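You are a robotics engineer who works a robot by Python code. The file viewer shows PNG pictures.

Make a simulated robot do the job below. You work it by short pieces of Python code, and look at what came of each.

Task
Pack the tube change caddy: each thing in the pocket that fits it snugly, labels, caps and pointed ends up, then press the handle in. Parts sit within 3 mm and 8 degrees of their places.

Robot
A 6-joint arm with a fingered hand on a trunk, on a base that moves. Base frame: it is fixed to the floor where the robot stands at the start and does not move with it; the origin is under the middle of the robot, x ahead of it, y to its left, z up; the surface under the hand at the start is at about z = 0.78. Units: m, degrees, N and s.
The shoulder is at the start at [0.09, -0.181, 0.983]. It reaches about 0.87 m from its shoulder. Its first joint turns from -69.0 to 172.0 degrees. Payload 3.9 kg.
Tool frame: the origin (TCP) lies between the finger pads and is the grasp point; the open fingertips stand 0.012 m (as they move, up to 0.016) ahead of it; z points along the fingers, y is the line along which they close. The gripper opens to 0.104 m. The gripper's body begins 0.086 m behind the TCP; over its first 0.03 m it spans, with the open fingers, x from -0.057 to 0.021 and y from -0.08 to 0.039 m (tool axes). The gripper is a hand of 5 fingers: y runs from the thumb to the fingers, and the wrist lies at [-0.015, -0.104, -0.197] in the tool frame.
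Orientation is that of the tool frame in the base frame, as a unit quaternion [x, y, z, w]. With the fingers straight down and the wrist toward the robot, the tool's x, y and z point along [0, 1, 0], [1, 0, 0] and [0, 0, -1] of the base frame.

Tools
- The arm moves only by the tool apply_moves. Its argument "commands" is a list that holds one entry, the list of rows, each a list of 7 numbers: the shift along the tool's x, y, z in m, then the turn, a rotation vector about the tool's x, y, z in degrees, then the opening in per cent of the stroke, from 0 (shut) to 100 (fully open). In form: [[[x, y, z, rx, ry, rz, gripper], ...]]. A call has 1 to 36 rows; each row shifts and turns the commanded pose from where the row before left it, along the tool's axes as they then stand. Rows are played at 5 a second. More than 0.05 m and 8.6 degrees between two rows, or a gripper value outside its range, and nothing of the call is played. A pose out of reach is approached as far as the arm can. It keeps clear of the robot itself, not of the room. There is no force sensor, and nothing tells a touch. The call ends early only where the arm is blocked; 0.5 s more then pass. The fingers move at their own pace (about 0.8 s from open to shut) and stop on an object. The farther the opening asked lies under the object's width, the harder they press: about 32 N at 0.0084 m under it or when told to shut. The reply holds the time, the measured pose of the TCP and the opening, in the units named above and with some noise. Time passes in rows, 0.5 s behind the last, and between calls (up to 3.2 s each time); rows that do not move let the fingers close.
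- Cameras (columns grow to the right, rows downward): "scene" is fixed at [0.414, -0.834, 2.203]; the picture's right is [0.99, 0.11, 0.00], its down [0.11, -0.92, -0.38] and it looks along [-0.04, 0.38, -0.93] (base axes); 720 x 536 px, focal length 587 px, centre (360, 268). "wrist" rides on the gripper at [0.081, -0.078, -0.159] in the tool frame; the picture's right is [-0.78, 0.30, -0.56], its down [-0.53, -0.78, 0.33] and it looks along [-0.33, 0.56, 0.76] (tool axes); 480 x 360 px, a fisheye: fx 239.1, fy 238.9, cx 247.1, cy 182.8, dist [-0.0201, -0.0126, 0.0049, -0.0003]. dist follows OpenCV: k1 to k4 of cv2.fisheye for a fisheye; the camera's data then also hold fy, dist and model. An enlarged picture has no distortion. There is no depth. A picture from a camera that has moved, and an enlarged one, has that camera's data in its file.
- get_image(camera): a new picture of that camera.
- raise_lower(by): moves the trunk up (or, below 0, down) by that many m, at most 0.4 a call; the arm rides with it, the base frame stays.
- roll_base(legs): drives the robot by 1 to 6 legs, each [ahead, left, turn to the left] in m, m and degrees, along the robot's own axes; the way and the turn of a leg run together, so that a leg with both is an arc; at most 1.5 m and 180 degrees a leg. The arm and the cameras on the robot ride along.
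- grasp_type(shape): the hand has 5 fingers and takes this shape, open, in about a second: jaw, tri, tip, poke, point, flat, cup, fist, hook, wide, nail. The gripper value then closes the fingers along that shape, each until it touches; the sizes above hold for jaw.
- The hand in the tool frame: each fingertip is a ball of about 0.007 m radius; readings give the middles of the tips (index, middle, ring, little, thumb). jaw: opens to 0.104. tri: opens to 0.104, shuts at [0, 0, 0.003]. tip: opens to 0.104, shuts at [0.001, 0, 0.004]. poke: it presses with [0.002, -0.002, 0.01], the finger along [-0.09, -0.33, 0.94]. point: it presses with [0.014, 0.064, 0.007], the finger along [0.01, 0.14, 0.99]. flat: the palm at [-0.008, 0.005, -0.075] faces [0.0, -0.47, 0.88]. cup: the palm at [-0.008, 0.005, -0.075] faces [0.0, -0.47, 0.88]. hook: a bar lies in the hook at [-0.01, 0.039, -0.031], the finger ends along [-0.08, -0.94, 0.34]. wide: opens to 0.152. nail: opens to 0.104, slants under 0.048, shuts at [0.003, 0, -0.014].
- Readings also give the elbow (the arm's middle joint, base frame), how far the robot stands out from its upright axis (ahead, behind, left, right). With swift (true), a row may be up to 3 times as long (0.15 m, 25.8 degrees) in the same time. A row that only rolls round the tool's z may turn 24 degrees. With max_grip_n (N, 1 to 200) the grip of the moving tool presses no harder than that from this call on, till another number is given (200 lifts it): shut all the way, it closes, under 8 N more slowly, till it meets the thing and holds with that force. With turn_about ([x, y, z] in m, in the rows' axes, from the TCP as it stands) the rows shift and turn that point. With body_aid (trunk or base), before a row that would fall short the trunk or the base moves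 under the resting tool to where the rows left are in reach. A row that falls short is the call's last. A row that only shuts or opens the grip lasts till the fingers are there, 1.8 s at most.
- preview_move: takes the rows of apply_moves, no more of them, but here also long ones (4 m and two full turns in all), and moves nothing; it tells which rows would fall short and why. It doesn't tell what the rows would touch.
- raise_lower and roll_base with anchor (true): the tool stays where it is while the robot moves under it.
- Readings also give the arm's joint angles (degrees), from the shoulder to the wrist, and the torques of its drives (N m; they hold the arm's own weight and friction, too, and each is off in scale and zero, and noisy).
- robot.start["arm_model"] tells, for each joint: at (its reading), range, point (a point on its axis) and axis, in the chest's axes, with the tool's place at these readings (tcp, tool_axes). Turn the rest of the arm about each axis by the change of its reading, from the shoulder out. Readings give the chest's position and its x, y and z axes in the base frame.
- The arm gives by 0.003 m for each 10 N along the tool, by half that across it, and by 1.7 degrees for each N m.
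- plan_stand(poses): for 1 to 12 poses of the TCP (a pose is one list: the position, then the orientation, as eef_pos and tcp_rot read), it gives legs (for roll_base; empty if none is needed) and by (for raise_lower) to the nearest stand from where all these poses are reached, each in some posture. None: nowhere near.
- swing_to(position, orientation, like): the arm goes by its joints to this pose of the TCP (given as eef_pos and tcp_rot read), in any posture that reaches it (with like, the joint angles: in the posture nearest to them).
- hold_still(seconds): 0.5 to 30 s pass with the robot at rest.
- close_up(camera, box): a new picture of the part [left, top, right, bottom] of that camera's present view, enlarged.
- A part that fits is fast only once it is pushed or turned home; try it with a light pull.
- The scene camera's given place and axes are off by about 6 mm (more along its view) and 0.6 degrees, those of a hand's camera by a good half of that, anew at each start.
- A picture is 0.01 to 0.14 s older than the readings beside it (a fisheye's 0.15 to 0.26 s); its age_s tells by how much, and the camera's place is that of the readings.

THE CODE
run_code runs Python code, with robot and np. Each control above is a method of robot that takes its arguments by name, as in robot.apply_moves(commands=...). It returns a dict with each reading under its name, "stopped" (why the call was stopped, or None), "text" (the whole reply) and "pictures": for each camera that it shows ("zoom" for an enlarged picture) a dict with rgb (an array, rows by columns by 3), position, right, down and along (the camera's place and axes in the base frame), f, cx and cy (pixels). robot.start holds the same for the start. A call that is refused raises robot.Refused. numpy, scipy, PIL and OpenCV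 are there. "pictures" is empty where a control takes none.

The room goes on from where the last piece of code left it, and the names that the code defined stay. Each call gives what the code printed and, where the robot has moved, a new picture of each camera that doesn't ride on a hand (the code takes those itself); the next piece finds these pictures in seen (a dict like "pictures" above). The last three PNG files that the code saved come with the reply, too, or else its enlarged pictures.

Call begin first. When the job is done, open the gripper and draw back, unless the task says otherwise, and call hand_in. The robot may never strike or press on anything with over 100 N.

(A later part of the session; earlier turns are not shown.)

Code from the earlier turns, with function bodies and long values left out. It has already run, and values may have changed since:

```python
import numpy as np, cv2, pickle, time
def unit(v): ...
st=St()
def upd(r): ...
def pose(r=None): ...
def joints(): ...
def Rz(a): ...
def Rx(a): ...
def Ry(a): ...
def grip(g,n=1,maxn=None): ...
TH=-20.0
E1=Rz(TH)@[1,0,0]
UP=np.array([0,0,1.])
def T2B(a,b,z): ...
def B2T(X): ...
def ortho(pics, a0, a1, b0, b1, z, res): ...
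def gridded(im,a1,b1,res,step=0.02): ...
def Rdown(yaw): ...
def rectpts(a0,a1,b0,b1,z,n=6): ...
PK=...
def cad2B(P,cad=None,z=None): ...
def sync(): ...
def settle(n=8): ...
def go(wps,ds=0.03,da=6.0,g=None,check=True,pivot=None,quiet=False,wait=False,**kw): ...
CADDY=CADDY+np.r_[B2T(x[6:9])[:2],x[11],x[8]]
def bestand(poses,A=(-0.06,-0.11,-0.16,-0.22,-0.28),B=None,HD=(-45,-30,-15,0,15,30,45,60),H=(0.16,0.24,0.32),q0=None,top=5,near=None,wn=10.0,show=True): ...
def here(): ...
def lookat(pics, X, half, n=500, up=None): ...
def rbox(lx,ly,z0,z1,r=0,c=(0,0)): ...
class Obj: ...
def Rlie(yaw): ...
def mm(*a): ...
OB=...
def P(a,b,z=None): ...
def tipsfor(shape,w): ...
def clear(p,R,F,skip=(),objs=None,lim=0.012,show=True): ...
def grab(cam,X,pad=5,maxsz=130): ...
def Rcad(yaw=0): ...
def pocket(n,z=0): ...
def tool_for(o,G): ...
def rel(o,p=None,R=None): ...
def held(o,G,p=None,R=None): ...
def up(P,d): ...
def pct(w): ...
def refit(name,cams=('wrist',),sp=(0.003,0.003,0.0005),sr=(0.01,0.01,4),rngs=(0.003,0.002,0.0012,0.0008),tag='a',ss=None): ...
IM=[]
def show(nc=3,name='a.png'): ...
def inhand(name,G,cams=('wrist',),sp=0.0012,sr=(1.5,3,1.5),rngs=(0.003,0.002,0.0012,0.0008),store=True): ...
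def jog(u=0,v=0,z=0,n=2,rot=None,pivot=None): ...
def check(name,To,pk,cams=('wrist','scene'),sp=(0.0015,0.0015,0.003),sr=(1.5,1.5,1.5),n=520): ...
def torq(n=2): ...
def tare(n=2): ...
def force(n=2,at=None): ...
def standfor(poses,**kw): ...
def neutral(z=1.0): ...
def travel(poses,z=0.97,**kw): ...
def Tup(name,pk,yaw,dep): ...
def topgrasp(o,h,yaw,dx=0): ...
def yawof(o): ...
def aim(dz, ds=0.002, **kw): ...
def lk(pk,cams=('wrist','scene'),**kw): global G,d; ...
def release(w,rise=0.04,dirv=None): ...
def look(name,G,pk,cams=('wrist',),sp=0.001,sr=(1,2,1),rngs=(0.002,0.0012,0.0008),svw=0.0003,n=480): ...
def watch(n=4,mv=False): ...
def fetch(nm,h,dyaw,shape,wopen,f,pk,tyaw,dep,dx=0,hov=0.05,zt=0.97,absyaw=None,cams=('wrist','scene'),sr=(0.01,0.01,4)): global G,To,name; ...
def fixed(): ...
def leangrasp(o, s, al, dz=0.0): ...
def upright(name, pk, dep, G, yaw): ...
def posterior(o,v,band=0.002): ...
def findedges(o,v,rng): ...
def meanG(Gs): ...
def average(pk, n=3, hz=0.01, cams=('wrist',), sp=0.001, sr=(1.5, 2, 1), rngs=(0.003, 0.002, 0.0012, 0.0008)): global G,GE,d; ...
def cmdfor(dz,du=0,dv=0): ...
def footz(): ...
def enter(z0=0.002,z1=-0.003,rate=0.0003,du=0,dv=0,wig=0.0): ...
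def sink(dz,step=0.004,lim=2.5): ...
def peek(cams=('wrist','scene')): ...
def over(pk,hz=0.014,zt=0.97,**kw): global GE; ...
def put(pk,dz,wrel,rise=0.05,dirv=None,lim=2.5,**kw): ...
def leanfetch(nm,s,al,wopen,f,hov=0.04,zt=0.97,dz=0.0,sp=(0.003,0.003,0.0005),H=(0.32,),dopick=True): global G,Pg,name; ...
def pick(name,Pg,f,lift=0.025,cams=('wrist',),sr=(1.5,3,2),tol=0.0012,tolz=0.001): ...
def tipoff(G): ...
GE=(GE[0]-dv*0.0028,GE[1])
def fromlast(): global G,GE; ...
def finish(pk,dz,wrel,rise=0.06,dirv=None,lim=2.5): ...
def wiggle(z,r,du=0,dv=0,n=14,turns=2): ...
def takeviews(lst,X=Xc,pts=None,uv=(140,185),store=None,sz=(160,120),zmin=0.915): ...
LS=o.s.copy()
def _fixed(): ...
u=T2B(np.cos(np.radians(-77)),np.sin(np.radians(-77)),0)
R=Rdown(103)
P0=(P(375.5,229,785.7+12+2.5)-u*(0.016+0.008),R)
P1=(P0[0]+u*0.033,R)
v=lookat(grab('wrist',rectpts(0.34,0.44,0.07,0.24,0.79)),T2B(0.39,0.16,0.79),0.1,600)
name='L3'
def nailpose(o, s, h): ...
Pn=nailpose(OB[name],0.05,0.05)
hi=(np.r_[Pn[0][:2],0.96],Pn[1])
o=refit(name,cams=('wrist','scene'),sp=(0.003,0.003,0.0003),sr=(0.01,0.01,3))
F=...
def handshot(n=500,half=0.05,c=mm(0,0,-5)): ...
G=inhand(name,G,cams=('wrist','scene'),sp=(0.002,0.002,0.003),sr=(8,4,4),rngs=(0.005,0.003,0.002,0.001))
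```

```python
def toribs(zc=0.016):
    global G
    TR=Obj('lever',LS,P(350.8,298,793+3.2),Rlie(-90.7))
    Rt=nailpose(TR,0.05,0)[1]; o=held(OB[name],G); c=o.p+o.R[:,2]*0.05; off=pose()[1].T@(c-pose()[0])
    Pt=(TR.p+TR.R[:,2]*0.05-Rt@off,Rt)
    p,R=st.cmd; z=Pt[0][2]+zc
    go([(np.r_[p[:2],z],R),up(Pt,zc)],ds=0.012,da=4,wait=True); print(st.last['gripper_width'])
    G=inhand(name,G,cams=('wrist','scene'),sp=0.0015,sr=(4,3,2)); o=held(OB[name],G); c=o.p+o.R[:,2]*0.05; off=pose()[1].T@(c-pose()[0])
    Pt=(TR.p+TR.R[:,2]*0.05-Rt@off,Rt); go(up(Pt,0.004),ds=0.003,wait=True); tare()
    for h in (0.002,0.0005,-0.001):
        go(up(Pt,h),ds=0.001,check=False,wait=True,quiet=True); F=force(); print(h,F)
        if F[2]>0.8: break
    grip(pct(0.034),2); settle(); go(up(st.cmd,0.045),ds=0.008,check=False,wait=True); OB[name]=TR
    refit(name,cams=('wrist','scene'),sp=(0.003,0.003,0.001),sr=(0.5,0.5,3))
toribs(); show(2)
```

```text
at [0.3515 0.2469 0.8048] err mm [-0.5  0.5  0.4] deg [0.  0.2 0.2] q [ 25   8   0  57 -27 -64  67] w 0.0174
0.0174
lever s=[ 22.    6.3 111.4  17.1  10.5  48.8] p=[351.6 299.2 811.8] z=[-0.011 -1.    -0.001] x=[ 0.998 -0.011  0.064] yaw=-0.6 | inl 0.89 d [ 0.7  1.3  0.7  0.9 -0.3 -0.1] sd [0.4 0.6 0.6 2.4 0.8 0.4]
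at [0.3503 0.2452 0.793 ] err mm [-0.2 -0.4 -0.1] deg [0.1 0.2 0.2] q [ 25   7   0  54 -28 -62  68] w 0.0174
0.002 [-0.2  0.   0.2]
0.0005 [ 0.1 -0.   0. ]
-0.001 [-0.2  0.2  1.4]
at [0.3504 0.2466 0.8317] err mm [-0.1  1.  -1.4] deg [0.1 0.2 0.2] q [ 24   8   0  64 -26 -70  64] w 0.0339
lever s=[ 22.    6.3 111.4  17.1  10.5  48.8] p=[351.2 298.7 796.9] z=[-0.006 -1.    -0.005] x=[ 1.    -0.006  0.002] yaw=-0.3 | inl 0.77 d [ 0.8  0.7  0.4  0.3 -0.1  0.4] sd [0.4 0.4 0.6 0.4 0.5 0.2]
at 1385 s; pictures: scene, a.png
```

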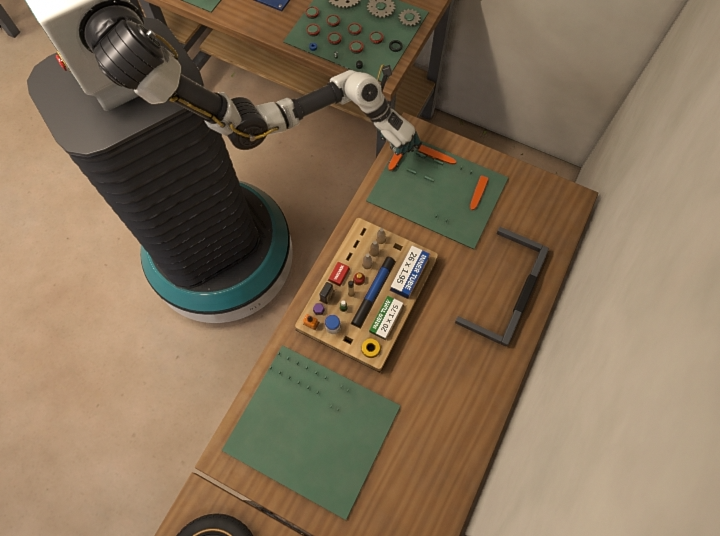

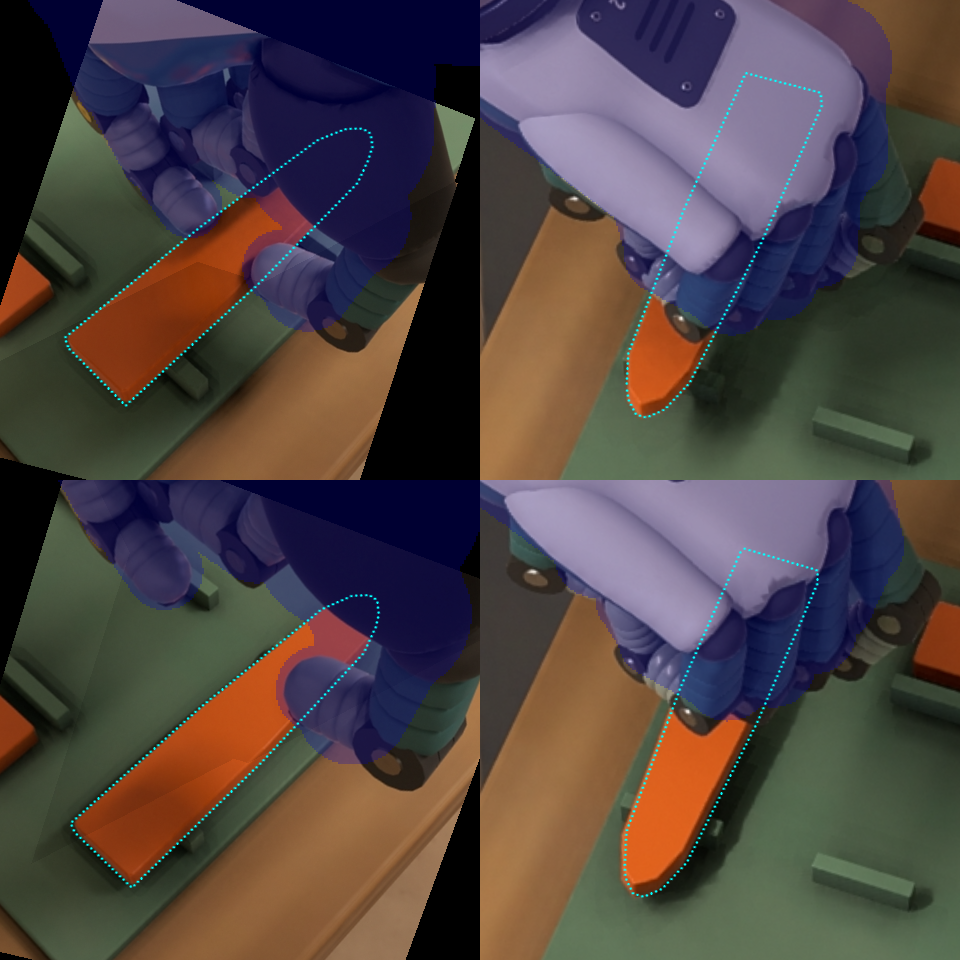

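```python
import inspect
import types,dis
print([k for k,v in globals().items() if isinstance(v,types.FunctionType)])
for k in ['L1','L2','L3']:
    o=OB[k]; print(k,o.kind,o.s,(B2T(o.p)*1000).round(1),o.R.round(2).tolist())
print({k:v for k,v in PK.items()})
print(st.last['shape'],st.last['gripper_width'],st.cmd, here())
from PIL import Image
s=robot.get_image(camera='scene')['pictures']['scene']; w=robot.get_image(camera='wrist')['pictures']['wrist']
im=Image.new('RGB',(720*2+480,536*2)); im.paste(Image.fromarray(s['rgb']).resize((1440,1072)),(0,0)); im.paste(Image.fromarray(w['rgb']),(1440,0)); im=im.crop((0,0,1900,1072)); im.save('now.png')
```

```text
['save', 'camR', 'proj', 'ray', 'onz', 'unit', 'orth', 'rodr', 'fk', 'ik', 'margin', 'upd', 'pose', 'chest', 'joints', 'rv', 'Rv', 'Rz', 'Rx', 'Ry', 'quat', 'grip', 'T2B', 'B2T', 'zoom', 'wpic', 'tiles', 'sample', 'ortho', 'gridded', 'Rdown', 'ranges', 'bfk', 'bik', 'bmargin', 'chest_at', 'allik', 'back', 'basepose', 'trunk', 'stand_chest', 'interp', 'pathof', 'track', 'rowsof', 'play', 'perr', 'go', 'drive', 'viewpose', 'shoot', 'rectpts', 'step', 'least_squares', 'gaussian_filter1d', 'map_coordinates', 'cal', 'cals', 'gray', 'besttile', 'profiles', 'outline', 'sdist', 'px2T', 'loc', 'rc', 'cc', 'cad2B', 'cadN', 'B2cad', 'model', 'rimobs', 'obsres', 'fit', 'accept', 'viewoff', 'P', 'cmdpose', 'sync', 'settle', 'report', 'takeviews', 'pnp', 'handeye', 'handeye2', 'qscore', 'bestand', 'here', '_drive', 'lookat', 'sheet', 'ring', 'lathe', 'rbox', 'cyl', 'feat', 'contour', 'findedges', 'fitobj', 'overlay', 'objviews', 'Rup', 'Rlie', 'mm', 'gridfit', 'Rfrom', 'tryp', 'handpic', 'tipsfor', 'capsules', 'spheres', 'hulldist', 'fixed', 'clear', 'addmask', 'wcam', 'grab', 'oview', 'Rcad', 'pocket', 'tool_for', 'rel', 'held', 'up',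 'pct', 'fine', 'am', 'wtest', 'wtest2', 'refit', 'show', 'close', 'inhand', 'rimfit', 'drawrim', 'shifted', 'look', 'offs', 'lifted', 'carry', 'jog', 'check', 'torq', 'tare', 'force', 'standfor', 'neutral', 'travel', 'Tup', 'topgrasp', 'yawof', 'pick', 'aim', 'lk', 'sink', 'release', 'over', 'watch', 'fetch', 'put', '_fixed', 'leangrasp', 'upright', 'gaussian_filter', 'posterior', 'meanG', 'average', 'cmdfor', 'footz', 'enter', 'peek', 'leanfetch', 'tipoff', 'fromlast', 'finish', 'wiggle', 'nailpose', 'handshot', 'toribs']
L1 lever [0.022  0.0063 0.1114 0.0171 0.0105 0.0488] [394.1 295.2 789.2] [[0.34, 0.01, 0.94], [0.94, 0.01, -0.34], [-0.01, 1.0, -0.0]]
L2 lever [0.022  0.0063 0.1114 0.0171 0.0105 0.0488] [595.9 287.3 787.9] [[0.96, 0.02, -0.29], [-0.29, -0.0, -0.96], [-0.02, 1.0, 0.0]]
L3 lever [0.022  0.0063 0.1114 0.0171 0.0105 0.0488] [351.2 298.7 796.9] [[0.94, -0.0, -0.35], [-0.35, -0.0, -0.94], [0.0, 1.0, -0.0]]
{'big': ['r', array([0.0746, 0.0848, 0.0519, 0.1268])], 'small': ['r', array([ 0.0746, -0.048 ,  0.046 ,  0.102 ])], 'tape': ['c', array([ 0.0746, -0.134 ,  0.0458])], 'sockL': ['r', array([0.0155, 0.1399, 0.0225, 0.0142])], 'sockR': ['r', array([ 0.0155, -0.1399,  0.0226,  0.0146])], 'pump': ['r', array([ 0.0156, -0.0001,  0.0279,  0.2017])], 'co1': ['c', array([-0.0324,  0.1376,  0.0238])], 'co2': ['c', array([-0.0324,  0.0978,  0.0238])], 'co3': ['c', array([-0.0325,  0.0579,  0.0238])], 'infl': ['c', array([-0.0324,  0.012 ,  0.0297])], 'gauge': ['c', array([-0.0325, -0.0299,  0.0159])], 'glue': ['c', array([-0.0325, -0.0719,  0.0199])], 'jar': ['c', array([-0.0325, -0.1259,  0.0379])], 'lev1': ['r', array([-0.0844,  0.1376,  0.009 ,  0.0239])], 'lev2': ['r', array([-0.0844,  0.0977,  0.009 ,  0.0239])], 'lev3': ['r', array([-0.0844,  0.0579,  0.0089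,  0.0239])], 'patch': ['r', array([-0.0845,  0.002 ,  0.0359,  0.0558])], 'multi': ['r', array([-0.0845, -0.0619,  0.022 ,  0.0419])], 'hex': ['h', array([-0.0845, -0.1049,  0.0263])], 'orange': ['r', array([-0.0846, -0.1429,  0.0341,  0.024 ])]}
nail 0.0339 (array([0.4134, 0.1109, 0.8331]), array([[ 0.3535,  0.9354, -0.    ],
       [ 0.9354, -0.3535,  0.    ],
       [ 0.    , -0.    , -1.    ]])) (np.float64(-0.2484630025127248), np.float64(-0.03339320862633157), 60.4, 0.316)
at 1385 s; pictures: now.png
```

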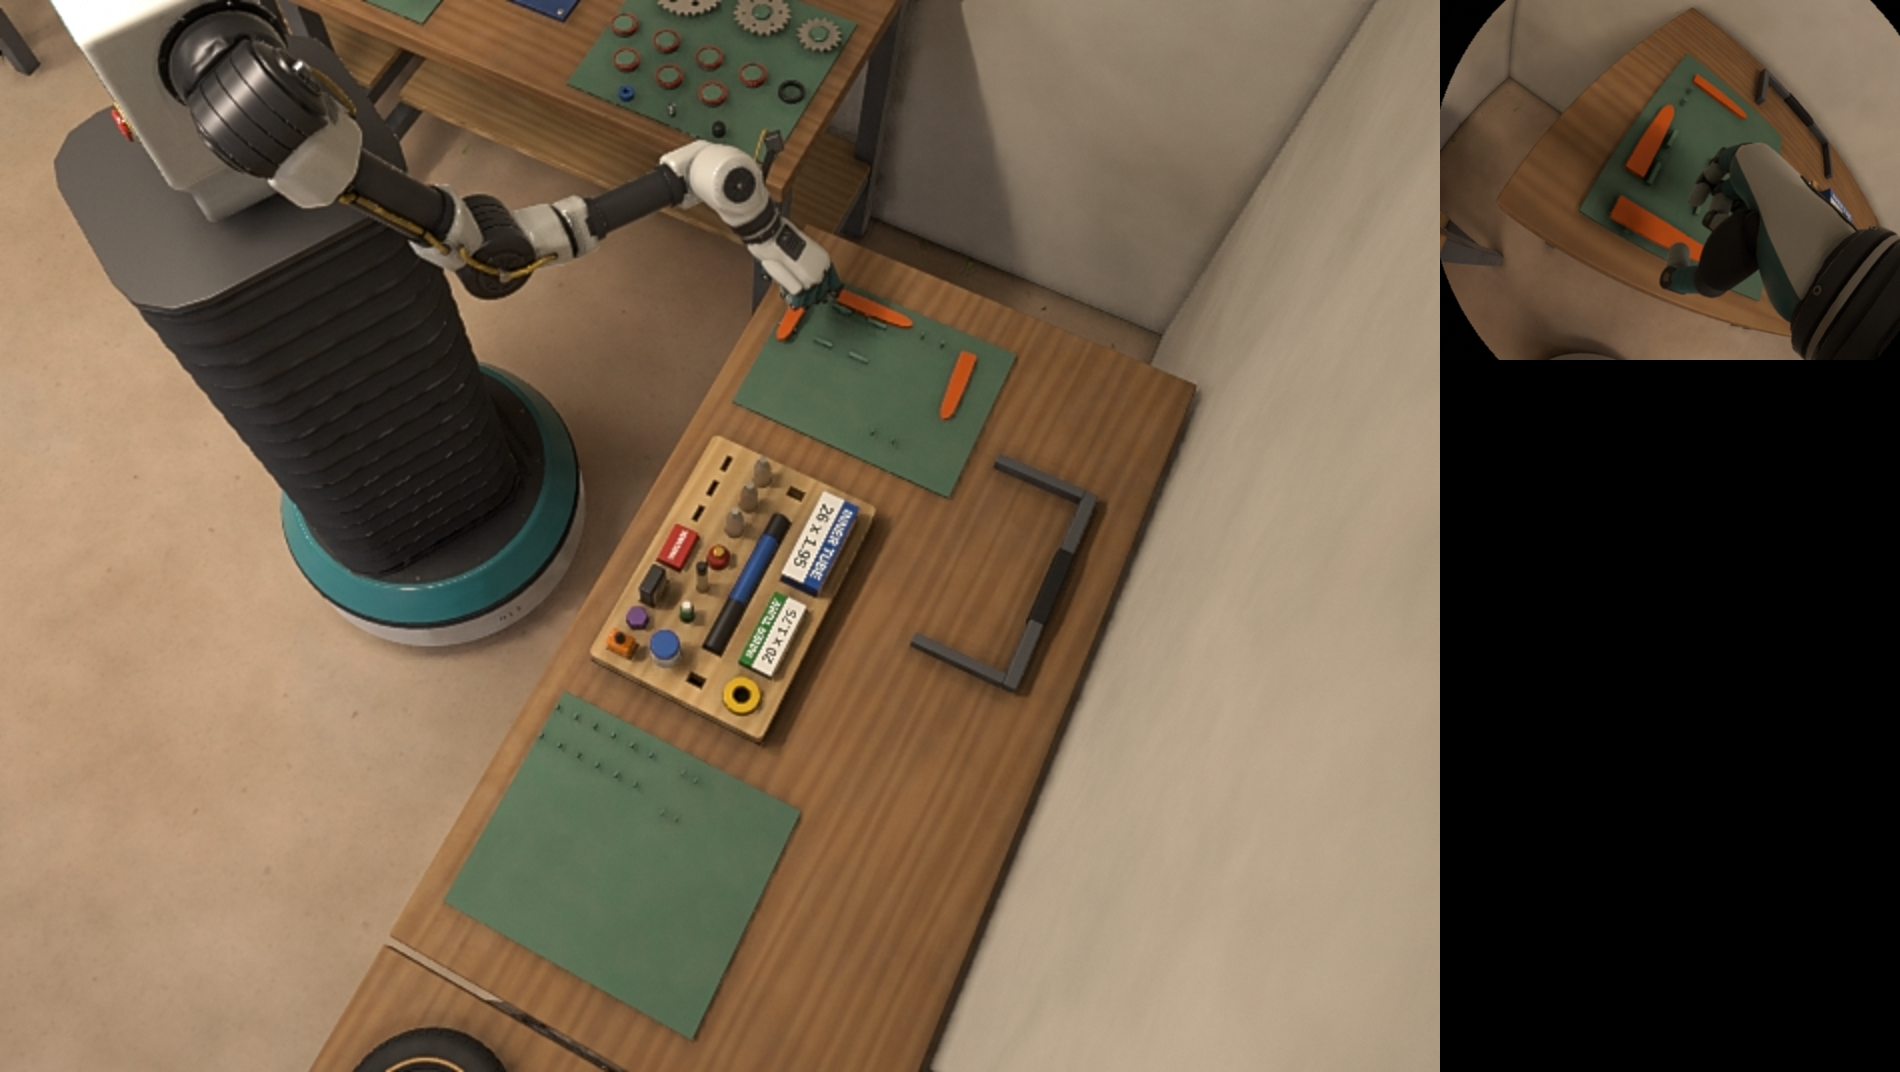

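```python
name='L3'; o=OB[name]
for s_ in (0.05,0.06,0.07):
  for al in (30,40):
    Pg=leangrasp(o,s_,al); G=rel(o,*Pg)
    print('s',s_,'al',al,'grasp',(B2T(Pg[0])*1000).round(1))
    clear(*Pg,tipsfor('tip',0.033),skip=[name],lim=0.008)
    To=upright(name,'lev1',0.026,G,90); Pp=tool_for(To,G)
    print(' place',(B2T(Pp[0])*1000).round(1),Pp[1].round(2).tolist())
    clear(*Pp,tipsfor('tip',0.028),skip=[name],lim=0.02)
print(tipsfor('tip',0.033), tipsfor('tip',0.018))
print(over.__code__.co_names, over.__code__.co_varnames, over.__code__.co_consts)
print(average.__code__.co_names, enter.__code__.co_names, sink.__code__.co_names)
print(rel(o,*Pg))
```

```text
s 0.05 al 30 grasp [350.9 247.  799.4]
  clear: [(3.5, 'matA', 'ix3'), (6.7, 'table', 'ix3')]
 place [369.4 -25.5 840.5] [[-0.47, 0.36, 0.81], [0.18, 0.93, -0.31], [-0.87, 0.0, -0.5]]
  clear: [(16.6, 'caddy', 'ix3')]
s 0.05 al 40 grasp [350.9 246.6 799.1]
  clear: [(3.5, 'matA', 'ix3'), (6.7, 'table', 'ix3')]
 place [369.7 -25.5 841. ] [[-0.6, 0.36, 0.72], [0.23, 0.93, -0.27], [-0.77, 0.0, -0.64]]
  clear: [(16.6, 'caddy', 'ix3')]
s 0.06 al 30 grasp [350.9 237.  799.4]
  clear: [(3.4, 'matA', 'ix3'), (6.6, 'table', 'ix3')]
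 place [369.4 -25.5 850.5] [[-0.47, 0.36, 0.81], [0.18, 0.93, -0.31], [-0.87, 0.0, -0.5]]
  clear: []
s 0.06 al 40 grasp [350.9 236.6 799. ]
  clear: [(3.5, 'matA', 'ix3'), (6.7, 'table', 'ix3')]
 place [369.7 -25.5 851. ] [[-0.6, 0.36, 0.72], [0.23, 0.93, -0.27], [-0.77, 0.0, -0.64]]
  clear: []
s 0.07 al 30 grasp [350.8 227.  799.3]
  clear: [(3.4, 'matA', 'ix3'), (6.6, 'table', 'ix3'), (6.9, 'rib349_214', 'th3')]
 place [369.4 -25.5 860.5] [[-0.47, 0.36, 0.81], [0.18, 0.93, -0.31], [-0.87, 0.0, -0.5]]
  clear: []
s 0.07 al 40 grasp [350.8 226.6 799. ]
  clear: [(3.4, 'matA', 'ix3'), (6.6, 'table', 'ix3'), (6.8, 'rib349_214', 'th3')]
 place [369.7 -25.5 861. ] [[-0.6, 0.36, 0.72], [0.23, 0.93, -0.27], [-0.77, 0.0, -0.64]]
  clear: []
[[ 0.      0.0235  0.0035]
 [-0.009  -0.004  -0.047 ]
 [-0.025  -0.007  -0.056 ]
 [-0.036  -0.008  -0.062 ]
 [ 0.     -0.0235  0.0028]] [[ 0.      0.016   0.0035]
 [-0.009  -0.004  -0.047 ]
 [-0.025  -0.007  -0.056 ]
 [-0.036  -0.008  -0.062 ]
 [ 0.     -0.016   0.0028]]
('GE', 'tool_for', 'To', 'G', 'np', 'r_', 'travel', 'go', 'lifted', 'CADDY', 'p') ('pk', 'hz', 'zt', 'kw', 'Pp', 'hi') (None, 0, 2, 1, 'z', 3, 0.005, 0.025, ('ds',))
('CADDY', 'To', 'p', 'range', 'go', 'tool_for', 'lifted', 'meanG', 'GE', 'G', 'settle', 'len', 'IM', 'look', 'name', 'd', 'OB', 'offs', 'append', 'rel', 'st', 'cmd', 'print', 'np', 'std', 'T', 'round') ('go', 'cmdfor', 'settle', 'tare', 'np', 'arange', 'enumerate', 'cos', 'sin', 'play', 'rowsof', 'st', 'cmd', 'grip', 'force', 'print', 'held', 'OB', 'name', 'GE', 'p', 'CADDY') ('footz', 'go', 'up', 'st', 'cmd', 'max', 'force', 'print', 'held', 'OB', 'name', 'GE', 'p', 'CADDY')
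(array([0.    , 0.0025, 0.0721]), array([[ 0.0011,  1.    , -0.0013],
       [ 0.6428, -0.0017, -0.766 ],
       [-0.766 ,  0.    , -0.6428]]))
at 1385 s; pictures: none, as the robot has not moved
```

```python
IM.clear()
go(up(st.cmd,0.06),wait=True)
leanfetch('L3',0.06,40,0.034,8,dopick=False)
print(here(),joints().round(1)); show(2)
```

```text
at [0.3494 0.2441 0.8912] err mm [-1.1 -1.5 -1.9] deg [0.1 0.2 0.2] q [ 25   8   0  75 -24 -80  59] w 0.0339
  clear: [(3.5, 'matA', 'ix3')]
  clear: []
  clear: []
(-0.2, -0.15, 70.0, 0.32) 21.0 [ 10.  17.  96. -10. -62.  90.] [ 11.  12.  61. -29. -29. 107.]
base [-0.202 -0.15  70.   ] trunk 0.316 tcp [0.3428 0.2276 0.9699]
at [0.3508 0.2363 0.8395] err mm [-0.  -0.2  0.5] deg [-0.  -0.1  0.1] q [  8  14   0  76 -20 -39  99] w 0.0343
lever s=[ 22.    6.3 111.4  17.1  10.5  48.8] p=[349.9 297.6 796.8] z=[-0.006 -1.    -0.005] x=[ 1.    -0.006  0.002] yaw=-0.3 | inl 0.93 d [-1.3 -1.  -0.1  0.   0.   0. ] sd [0.4 0.5 0.5 0.  0.  0.2]
(np.float64(-0.20223362190010835), np.float64(-0.14958931169426512), 70.0, 0.316) [  7.7  13.5   0.   75.8 -20.5 -39.3  98.7]
at 1397 s; pictures: scene, a.png
```

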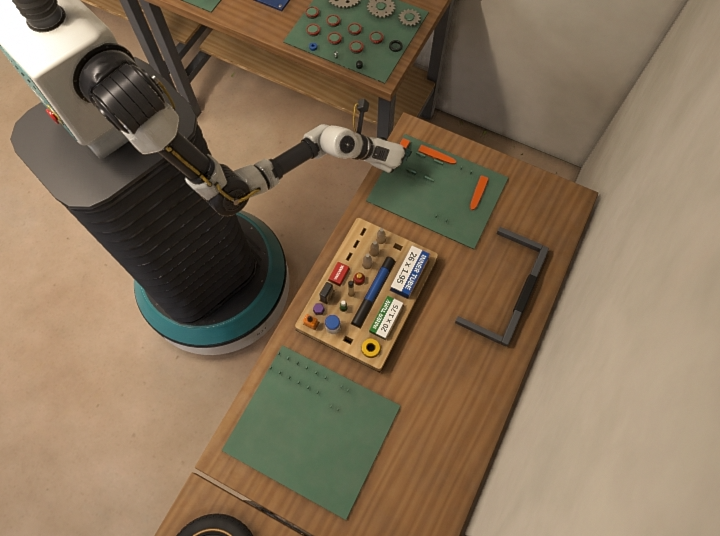

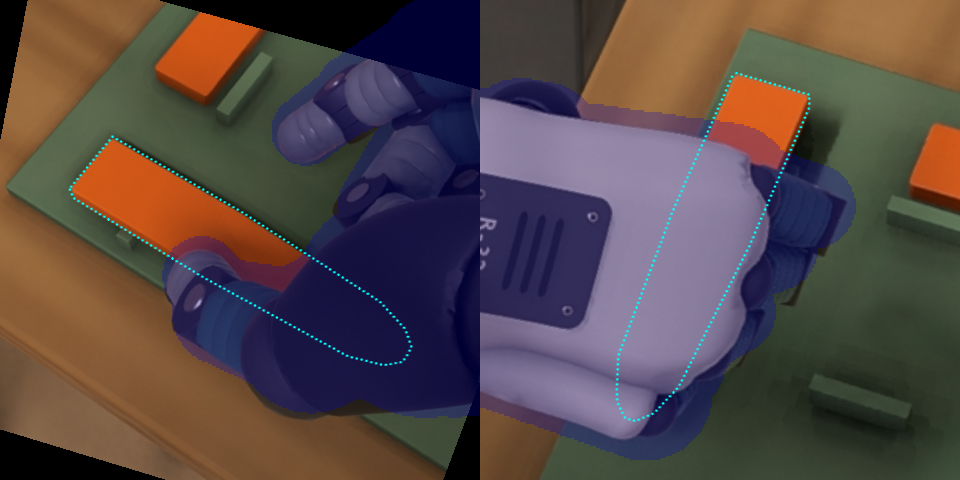

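```python
IM.clear()
Pg=tool_for(OB[name],G)
G0=G
G=pick(name,Pg,8,lift=0.03,cams=('wrist','scene'),sr=(4,6,2))
print(G[0]*1000,G[1].round(3)); show(2)
```

```text
at [0.3498 0.2363 0.7991] err mm [0.2 0.7 0.2] deg [-0.  -0.1  0.1] q [  9  12   0  66 -27 -31 105] w 0.0343
  closed w 0.0199 tips [[-0.0006, 0.0161, 0.0032], [-0.0083, -0.0017, -0.0597], [0.0001, -0.0146, 0.0034]]
lever s=[ 22.    6.3 111.4  17.1  10.5  48.8] p=[350.7 296.2 826.4] z=[ 0.015 -1.     0.008] x=[ 1.     0.015 -0.007] yaw=0.8 | inl 0.87 d [ 0.9  1.3  0.3  1.1 -0.7 -0.6] sd [0.5 0.4 0.8 1.2 0.7 1. ]
[-1.1542  2.2563 62.1863] [[ 0.009  1.     0.02 ]
 [ 0.652  0.009 -0.758]
 [-0.758  0.019 -0.652]]
at 1408 s; pictures: scene, a.png
```

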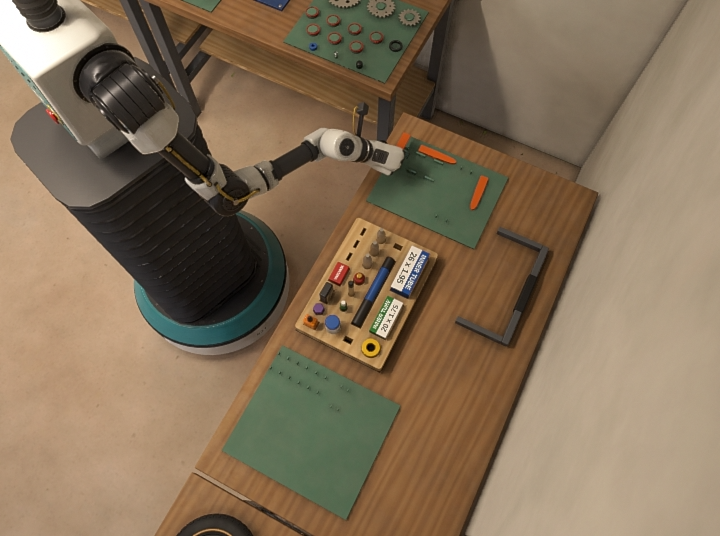

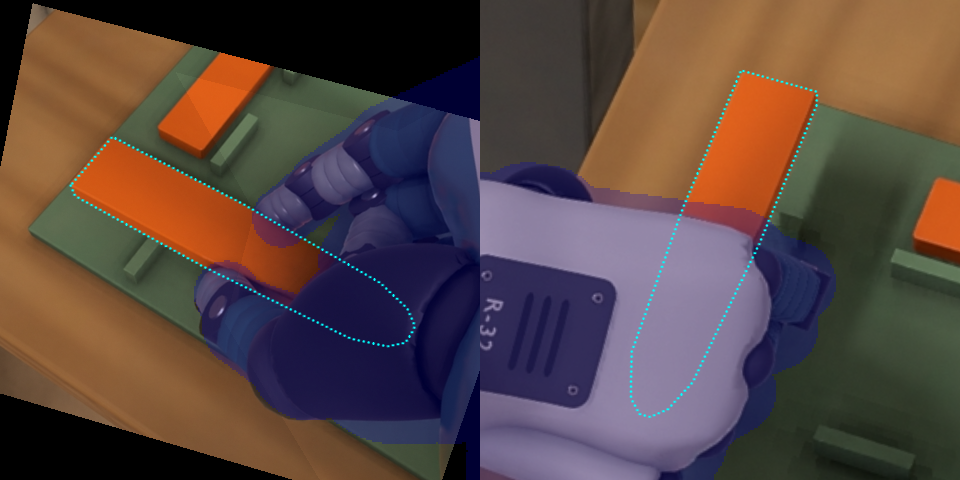

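```python
def levT(pk,dep=0.026):
    return Obj('lever',LS,pocket(pk,-dep),Rcad(90))
print(levT('lev1').R.round(2), upright(name,'lev1',0.026,G,90).R.round(2))
for nb in ('lev1','lev3'):
    OB['tmp']=levT(nb)
    Pp=tool_for(levT('lev2'),G)
    for w in (0.018,0.028):
        print(nb,w); clear(*Pp,tipsfor('tip',w),skip=[name],lim=0.02)
    del OB['tmp']
for pk in ('lev1','lev3'):
    Pp=tool_for(levT(pk),G); clear(*Pp,tipsfor('tip',0.028),skip=[name],lim=0.03)
    hi=(np.r_[Pp[0][:2],0.99],Pp[1])
    bestand([hi,Pp],A=(-0.2,-0.25,-0.3,-0.35),H=(0.32,))
```

```text
[[ 0.36 -0.93  0.  ]
 [ 0.93  0.36  0.  ]
 [ 0.    0.    1.  ]] [[ 0.36 -0.93  0.  ]
 [ 0.93  0.36  0.  ]
 [ 0.    0.    1.  ]]
lev1 0.018
  clear: [(2.7, 'tmp', 'ix2')]
lev1 0.028
  clear: [(-1.1, 'tmp', 'ix3')]
lev3 0.018
  clear: [(1.4, 'tmp', 'th3')]
lev3 0.028
  clear: [(-2.7, 'tmp', 'th3')]
  clear: [(26.5, 'caddy', 'th3')]
(-0.3, 0.03, 30.0, 0.32) 28.2 [  7.  34. 104.  44. -49. -70.] [  8.  25.  83.  52. -36. -93.]
(-0.3, 0.09, 15.0, 0.32) 33.8 [ 22.  19.  93.  48. -62. -92.] [  22.   16.   70.   57.  -47. -113.]
(-0.3, 0.03, 15.0, 0.32) 29.4 [ 25.   9.  92.  38. -64. -91.] [  24.    8.   70.   48.  -46. -110.]
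(-0.35, 0.03, 30.0, 0.32) 29.4 [ 17.  32.  91.  49. -51. -79.] [  19.   25.   69.   59.  -37. -103.]
(-0.35, -0.03, 30.0, 0.32) 29.1 [ 22.  22.  89.  38. -54. -79.] [  23.   17.   66.   49.  -37. -100.]
  clear: [(15.1, 'patch', 'th3'), (26.5, 'caddy', 'th3')]
(-0.25, 0.09, 15.0, 0.32) 31.5 [  8.  38. 103.  63. -53. -87.] [   9.   28.   82.   69.  -46. -112.]
(-0.25, 0.09, 0.0, 0.32) 31.6 [  26.   12.   91.   52.  -72. -103.] [  25.   10.   68.   59.  -57. -125.]
(-0.3, 0.09, 15.0, 0.32) 31.2 [ 19.  33.  91.  63. -58. -95.] [  21.   25.   67.   71.  -49. -120.]
(-0.3, -0.03, 15.0, 0.32) 31.0 [ 24.  13.  93.  41. -63. -91.] [  23.   10.   70.   51.  -47. -111.]
(-0.3, 0.03, 15.0, 0.32) 33.8 [ 21.  23.  93.  52. -61. -92.] [  21.   18.   70.   60.  -48. -115.]
at 1408 s; pictures: none, as the robot has not moved
```

```python
IM.clear()
To=levT('lev1'); p,R=st.cmd
go((np.r_[p[:2],0.99],R),ds=0.02,wait=True)
over('lev1',hz=0.03,zt=0.99,A=(-0.25,-0.3),H=(0.32,))
print(here(),joints().round(1),st.last['gripper_width'])
G=inhand(name,G,cams=('wrist','scene'),sr=(2,4,2)); print(G[0]*1000,G[1].round(3)); show(2)
```

```text
at [0.3496 0.2355 0.9883] err mm [-0.3  0.4 -1.7] deg [-0.1 -0.   0.1] q [ 10  19   0 102  -9 -67  89] w 0.0199
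(-0.3, 0.03, 30.0, 0.32) 28.2 [  7.  34. 104.  44. -49. -70.] [  8.  25.  83.  52. -36. -93.]
base [-0.303  0.029 29.3  ] trunk 0.316 tcp [ 0.3659 -0.0395  0.9895]
at [ 0.3697 -0.0256  0.9111] err mm [-0.1  1.1 -1. ] deg [-0.  -0.2 -0.1] q [  7  28   0  95  45 -43 -81] w 0.0199
(np.float64(-0.30270742438614273), np.float64(0.028805124917411006), 29.3, 0.316) [  6.6  27.9   0.   95.   44.6 -43.2 -80.8] 0.0199
lever s=[ 22.    6.3 111.4  17.1  10.5  48.8] p=[371.  -24.5 846.6] z=[-0.005 -0.006  1.   ] x=[0.01  1.    0.006] yaw=89.4 | inl 0.93 d [ 2.8 -0.5  0.6 -0.5 -0.   0. ] sd [0.5 0.4 0.5 0.5 0.1 0.4]
[-0.7064  0.8742 64.6642] [[ 0.008  1.     0.011]
 [ 0.653  0.003 -0.758]
 [-0.758  0.013 -0.653]]
at 1423 s; pictures: scene, a.png
```

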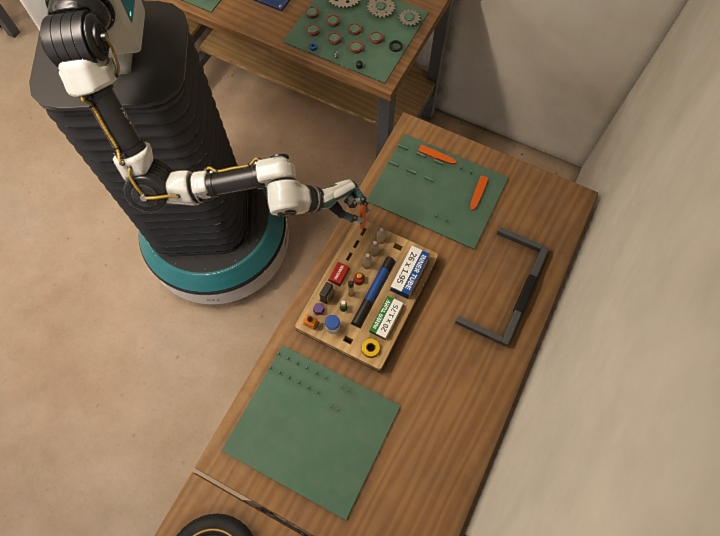

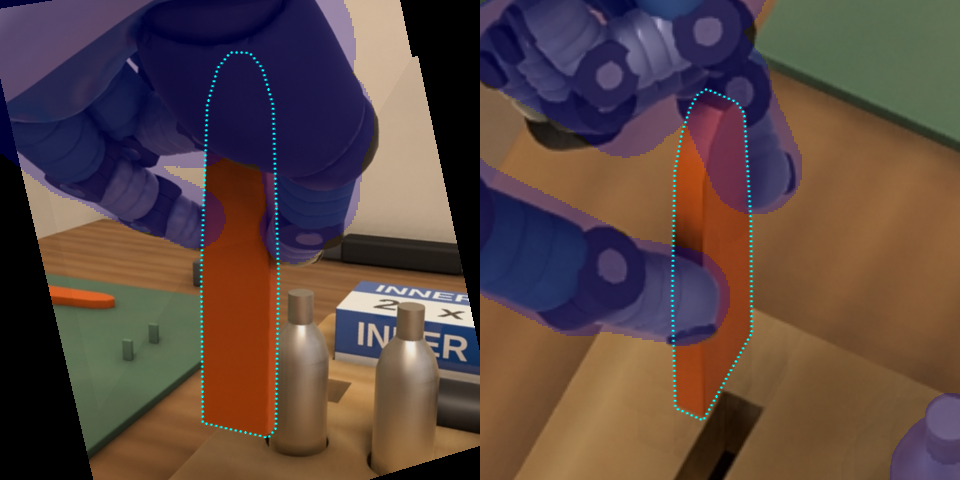

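```python
IM.clear()
average('lev1',4,cams=('wrist','scene')); print(G[0]*1000,G[1].round(3)); show(2)
```

```text
rim wrist [-1.1 -0.9] 69
  rim scene [-0.3 -0.2] 40
lever s=[ 22.    6.3 111.4  17.1  10.5  48.8] p=[370.2 -26.5 825.4] z=[ 0.002 -0.002  1.   ] x=[0.013 1.    0.002] yaw=89.3 | inl 0.94 d [ 1.1 -0.8 -1.6 -0.1 -0.   0.4] sd [0.3 0.3 0.4 0.6 0.2 0.4]
  off u,v,z: foot [-0.9 -0.1 10.5] head [-0.7 -0.3 10.5] turn [0.1 0.1 0.1]
  rim wrist [-0.7  0.2] 52
  rim scene [-0.3 -0.2] 41
lever s=[ 22.    6.3 111.4  17.1  10.5  48.8] p=[372.3 -24.7 826.8] z=[-0.006 -0.011  1.   ] x=[0.017 1.    0.011] yaw=89.0 | inl 0.91 d [-1.3  0.4  0.3 -0.4 -0.   0.1] sd [0.3 0.3 0.4 0.6 0.2 0.5]
  off u,v,z: foot [ 0.8  0.7 11.9] head [ 0.1 -0.6 11.9] turn [ 0.6 -0.3 -0.1]
  rim wrist [-0.8 -0.1] 64
  rim scene [-0.3 -0.2] 38
lever s=[ 22.    6.3 111.4  17.1  10.5  48.8] p=[370.9 -25.1 825.3] z=[-0.002  0.002  1.   ] x=[ 0.022  1.    -0.002] yaw=88.7 | inl 0.94 d [-0.2  0.   0.6  0.1  0.1  0. ] sd [0.3 0.3 0.4 0.6 0.2 0.4]
  off u,v,z: foot [-0.5  0.6 10.4] head [-0.7  0.9 10.4] turn [-0.1 -0.1 -0.4]
  rim wrist [-0.9 -0.5] 66
  rim scene [-0.3 -0.2] 41
lever s=[ 22.    6.3 111.4  17.1  10.5  48.8] p=[371.8 -26.1 826.4] z=[-0. -0.  1.] x=[0.016 1.    0.   ] yaw=89.1 | inl 0.90 d [-0.7 -0.2  0.4 -0.3  0.1 -0.1] sd [0.3 0.3 0.4 0.6 0.2 0.4]
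  off u,v,z: foot [ 0.5 -0.1 11.4] head [ 0.5 -0.2 11.4] turn [ 0.  -0.  -0.1]
  spread mm [0.3 0.4 0.3] G [-0.1 -0.2 64.1] GE [-0.7  0.2 63.9]
[-0.0544 -0.1511 64.0645] [[ 0.001  1.     0.005]
 [ 0.652  0.003 -0.758]
 [-0.758  0.004 -0.652]]
at 1430 s; pictures: scene, a.png
```

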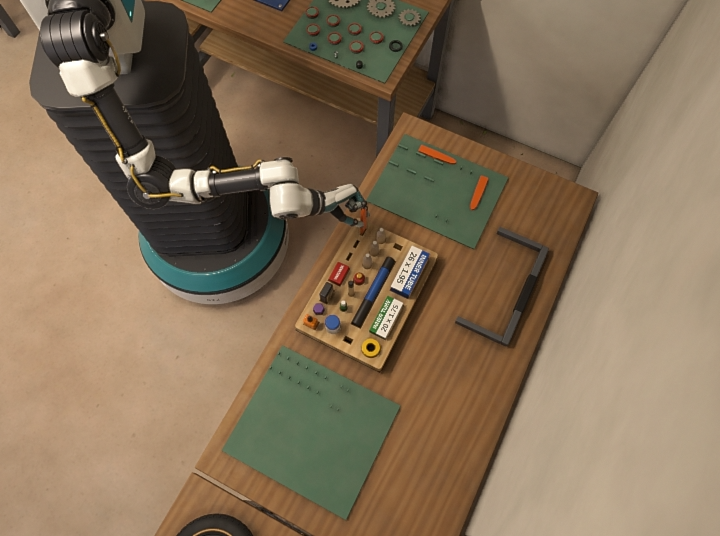

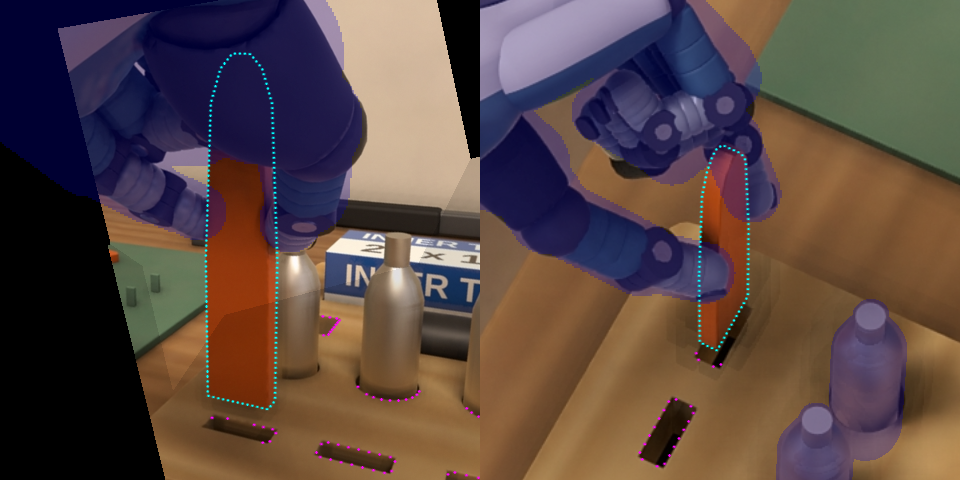

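```python
IM.clear()
r=enter(0.003,-0.004); print(r); peek(); show(2)
```

```text
entered to -4.0 (measured -2.3) F [0.2 0.1 0. ]
[0.2 0.1 0. ]
at 1438 s; pictures: scene, a.png
```

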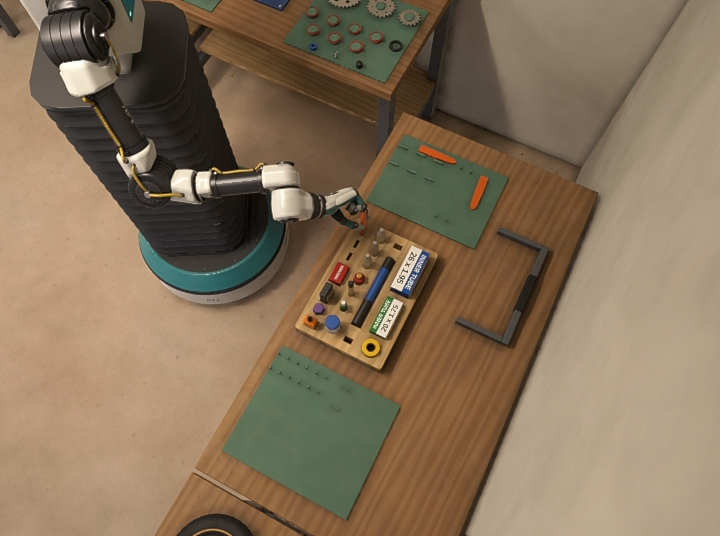

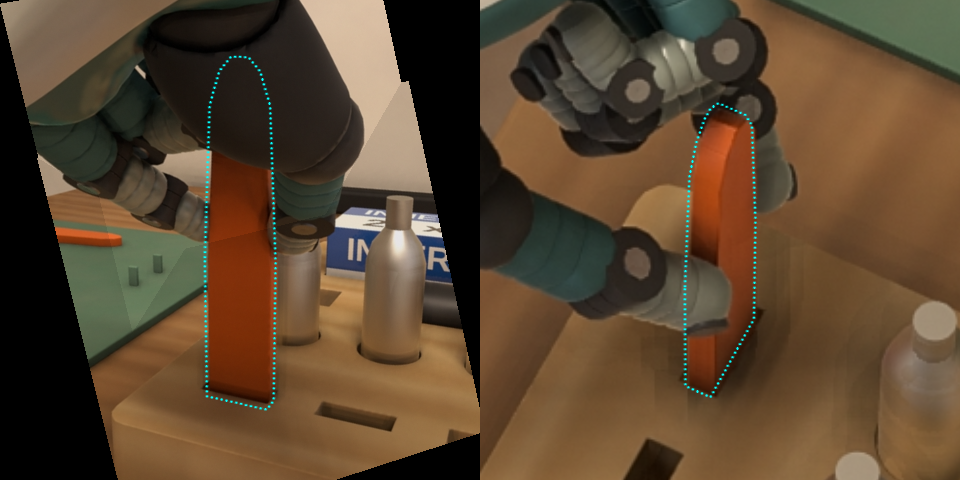

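```python
IM.clear()
print(sink(-0.024,lim=2.0))
for z in (-0.026,-0.028,-0.030,-0.032):
    go(cmdfor(z),ds=0.001,check=False,wait=True,quiet=True); F=force(); print(z,F,(held(OB[name],GE).p[2]-CADDY[3])*1000)
    if F[2]>1.0: break
peek(); show(2)
```

```text
foot -8.0 (measured -5.9) F [ 0.3 -0.3 -0.1]
   foot -12.0 (measured -11.5) F [ 0.3 -0.  -0. ]
   foot -16.0 (measured -16.3) F [ 0.7  0.1 -0.4]
   foot -20.0 (measured -20.5) F [ 0.3 -0.2 -0. ]
   foot -24.0 (measured -22.9) F [ 0.2 -0.1 -0. ]
True
-0.026 [ 0.2 -0.2  0.1] -25.997827337027267
-0.028 [ 0.8 -0.3  2.8] -27.895968181156917
at 1451 s; pictures: scene, a.png
```

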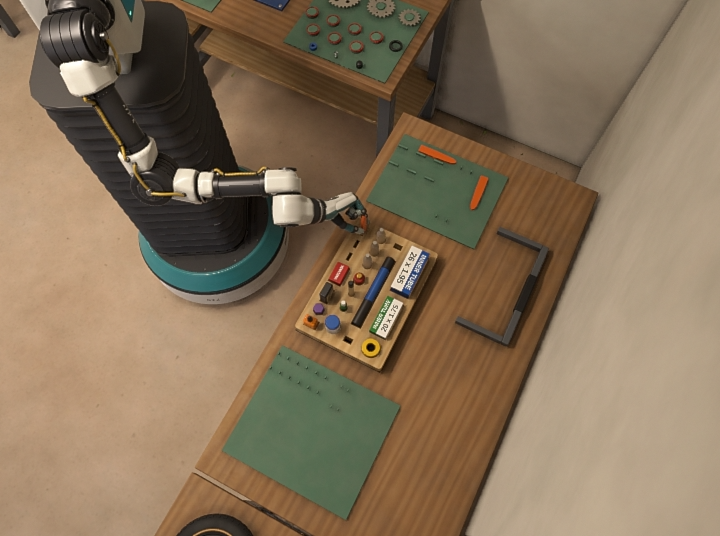

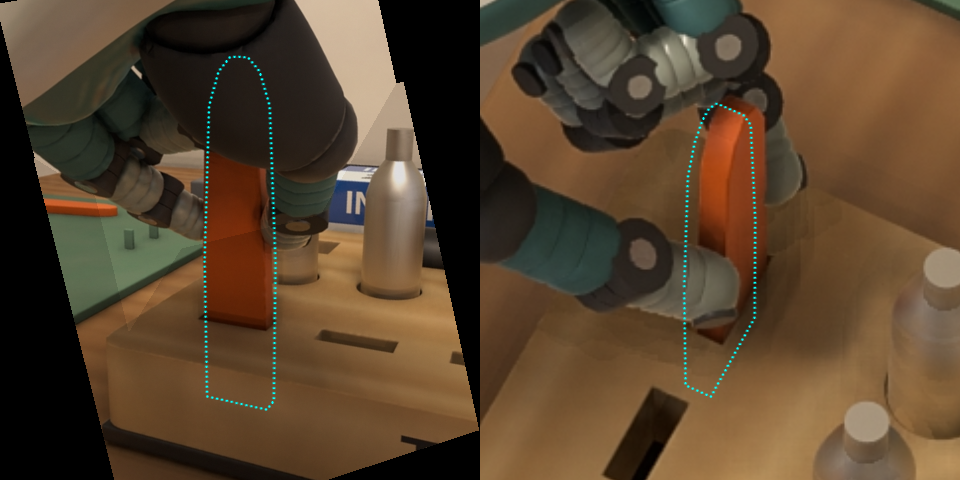

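```python
IM.clear()
go(cmdfor(-0.0262),ds=0.001,check=False,wait=True,quiet=True)
release(0.032,0.06,dirv=-st.cmd[1][:,2]); check(name,To,'lev1'); show(2)
```

```text
at [ 0.3261 -0.0268  0.8883] err mm [-0.4 -0.8 -3.5] deg [-0.2  0.2  0.2] q [ -1  26   0 101  40 -41 -78] w 0.0316
  rim wrist [ 2. -0.] 33
  rim scene [-0.2 -0.2] 11
lever s=[ 22.    6.3 111.4  17.1  10.5  48.8] p=[373.3 -25.9 787.7] z=[-0.005 -0.002  1.   ] x=[0.032 0.999 0.002] yaw=88.2 | inl 0.89 d [ 0.9 -0.5 -1.3  0.1 -0.3 -1. ] sd [0.3 0.3 0.8 0.2 0.2 0.7]
  off u,v,z: foot [ 1.2 -0.4 -1.3] head [ 0.6 -0.6 -1.3] turn [ 0.1 -0.3 -1. ]
at 1457 s; pictures: scene, a.png
```

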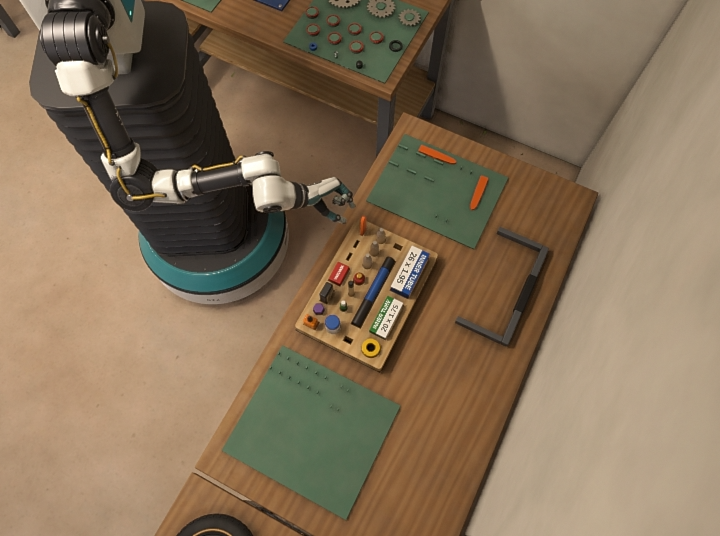

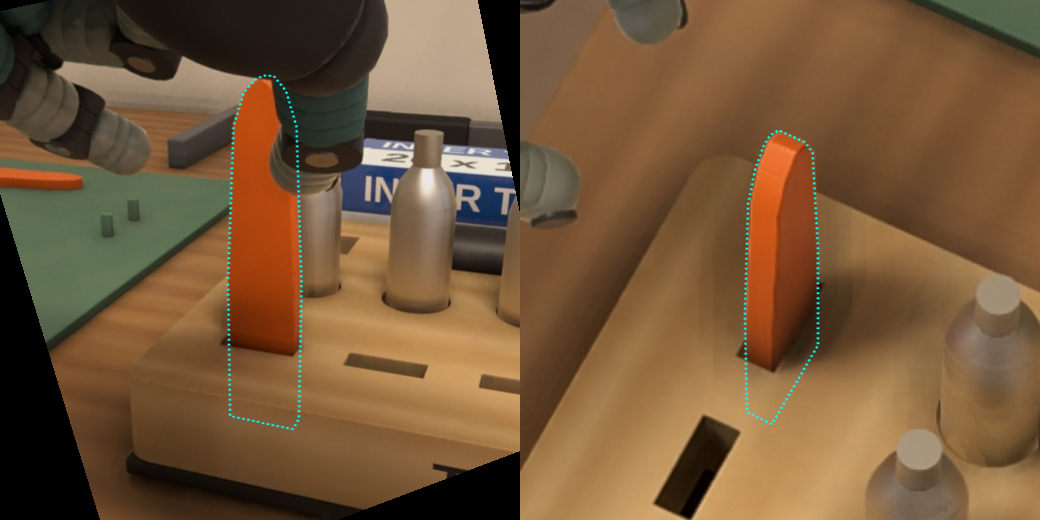

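```python
IM.clear()
p,R=st.cmd; go([(p+UP*0.03-E1*0.02,R),(np.r_[(p-E1*0.02)[:2],0.99],R)],wait=True)
name='L2'; o=OB[name]; Pn=nailpose(o,0.05,0.05)
TR=Obj('lever',LS,P(350.8,298,793+3.2),Rlie(-90.7)); Pr=nailpose(TR,0.05,0.015)
hi=(np.r_[Pn[0][:2],0.99],Pn[1])
bestand([hi,Pn,nailpose(o,0.05,0.005),Pr],H=(0.32,))
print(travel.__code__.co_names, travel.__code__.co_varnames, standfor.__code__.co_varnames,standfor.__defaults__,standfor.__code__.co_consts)
```

```text
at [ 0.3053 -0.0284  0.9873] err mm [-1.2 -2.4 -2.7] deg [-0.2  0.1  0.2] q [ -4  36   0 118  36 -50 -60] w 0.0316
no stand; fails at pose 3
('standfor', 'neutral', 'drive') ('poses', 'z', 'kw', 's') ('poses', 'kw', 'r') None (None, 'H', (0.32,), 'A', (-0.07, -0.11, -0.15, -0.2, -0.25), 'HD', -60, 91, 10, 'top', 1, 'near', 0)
at 1460 s; pictures: scene
```

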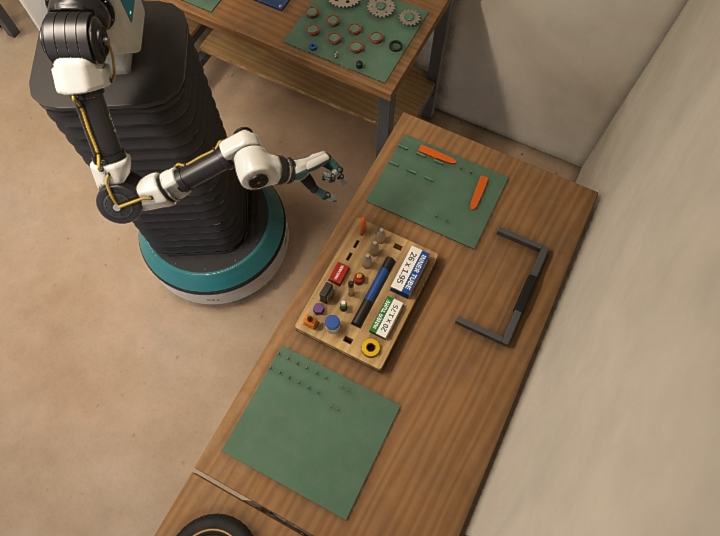

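```python
IM.clear()
travel([hi,Pn,nailpose(o,0.05,0.005)],z=0.99)
upd(robot.grasp_type(shape='nail')); sync()
go([hi,Pn],g=pct(0.033),wait=True)
o=refit(name,cams=('wrist','scene'),sp=(.003,.003,.0003),sr=(.01,.01,3)); print(here(),joints().round(1)); show(2)
```

```text
(-0.07, 0.09, 60.0, 0.32) 25.2 [ 14.  36.  96.   5. -89.  55.] [ 15.  22.  60. -10. -53.  60.]
base [-0.07  0.09 59.  ] trunk 0.316 tcp [0.4852 0.3386 0.9895]
at [0.5979 0.2359 0.8248] err mm [-1.   0.5  3.1] deg [-0.1  0.1 -0. ] q [ 12  24   0  74  -7 -64  57] w 0.0338
lever s=[ 22.    6.3 111.4  17.1  10.5  48.8] p=[594.9 287.1 788.1] z=[ 0.063 -0.998  0.001] x=[ 0.998  0.063 -0.016] yaw=3.6 | inl 0.84 d [-0.7 -0.2  0.2  0.   0.   0.3] sd [0.4 0.4 0.3 0.  0.  0.1]
(np.float64(-0.06983605398759812), np.float64(0.08983220782904802), 59.0, 0.316) [ 12.3  24.1   0.   73.5  -7.  -64.1  56.9]
at 1475 s; pictures: scene, a.png
```

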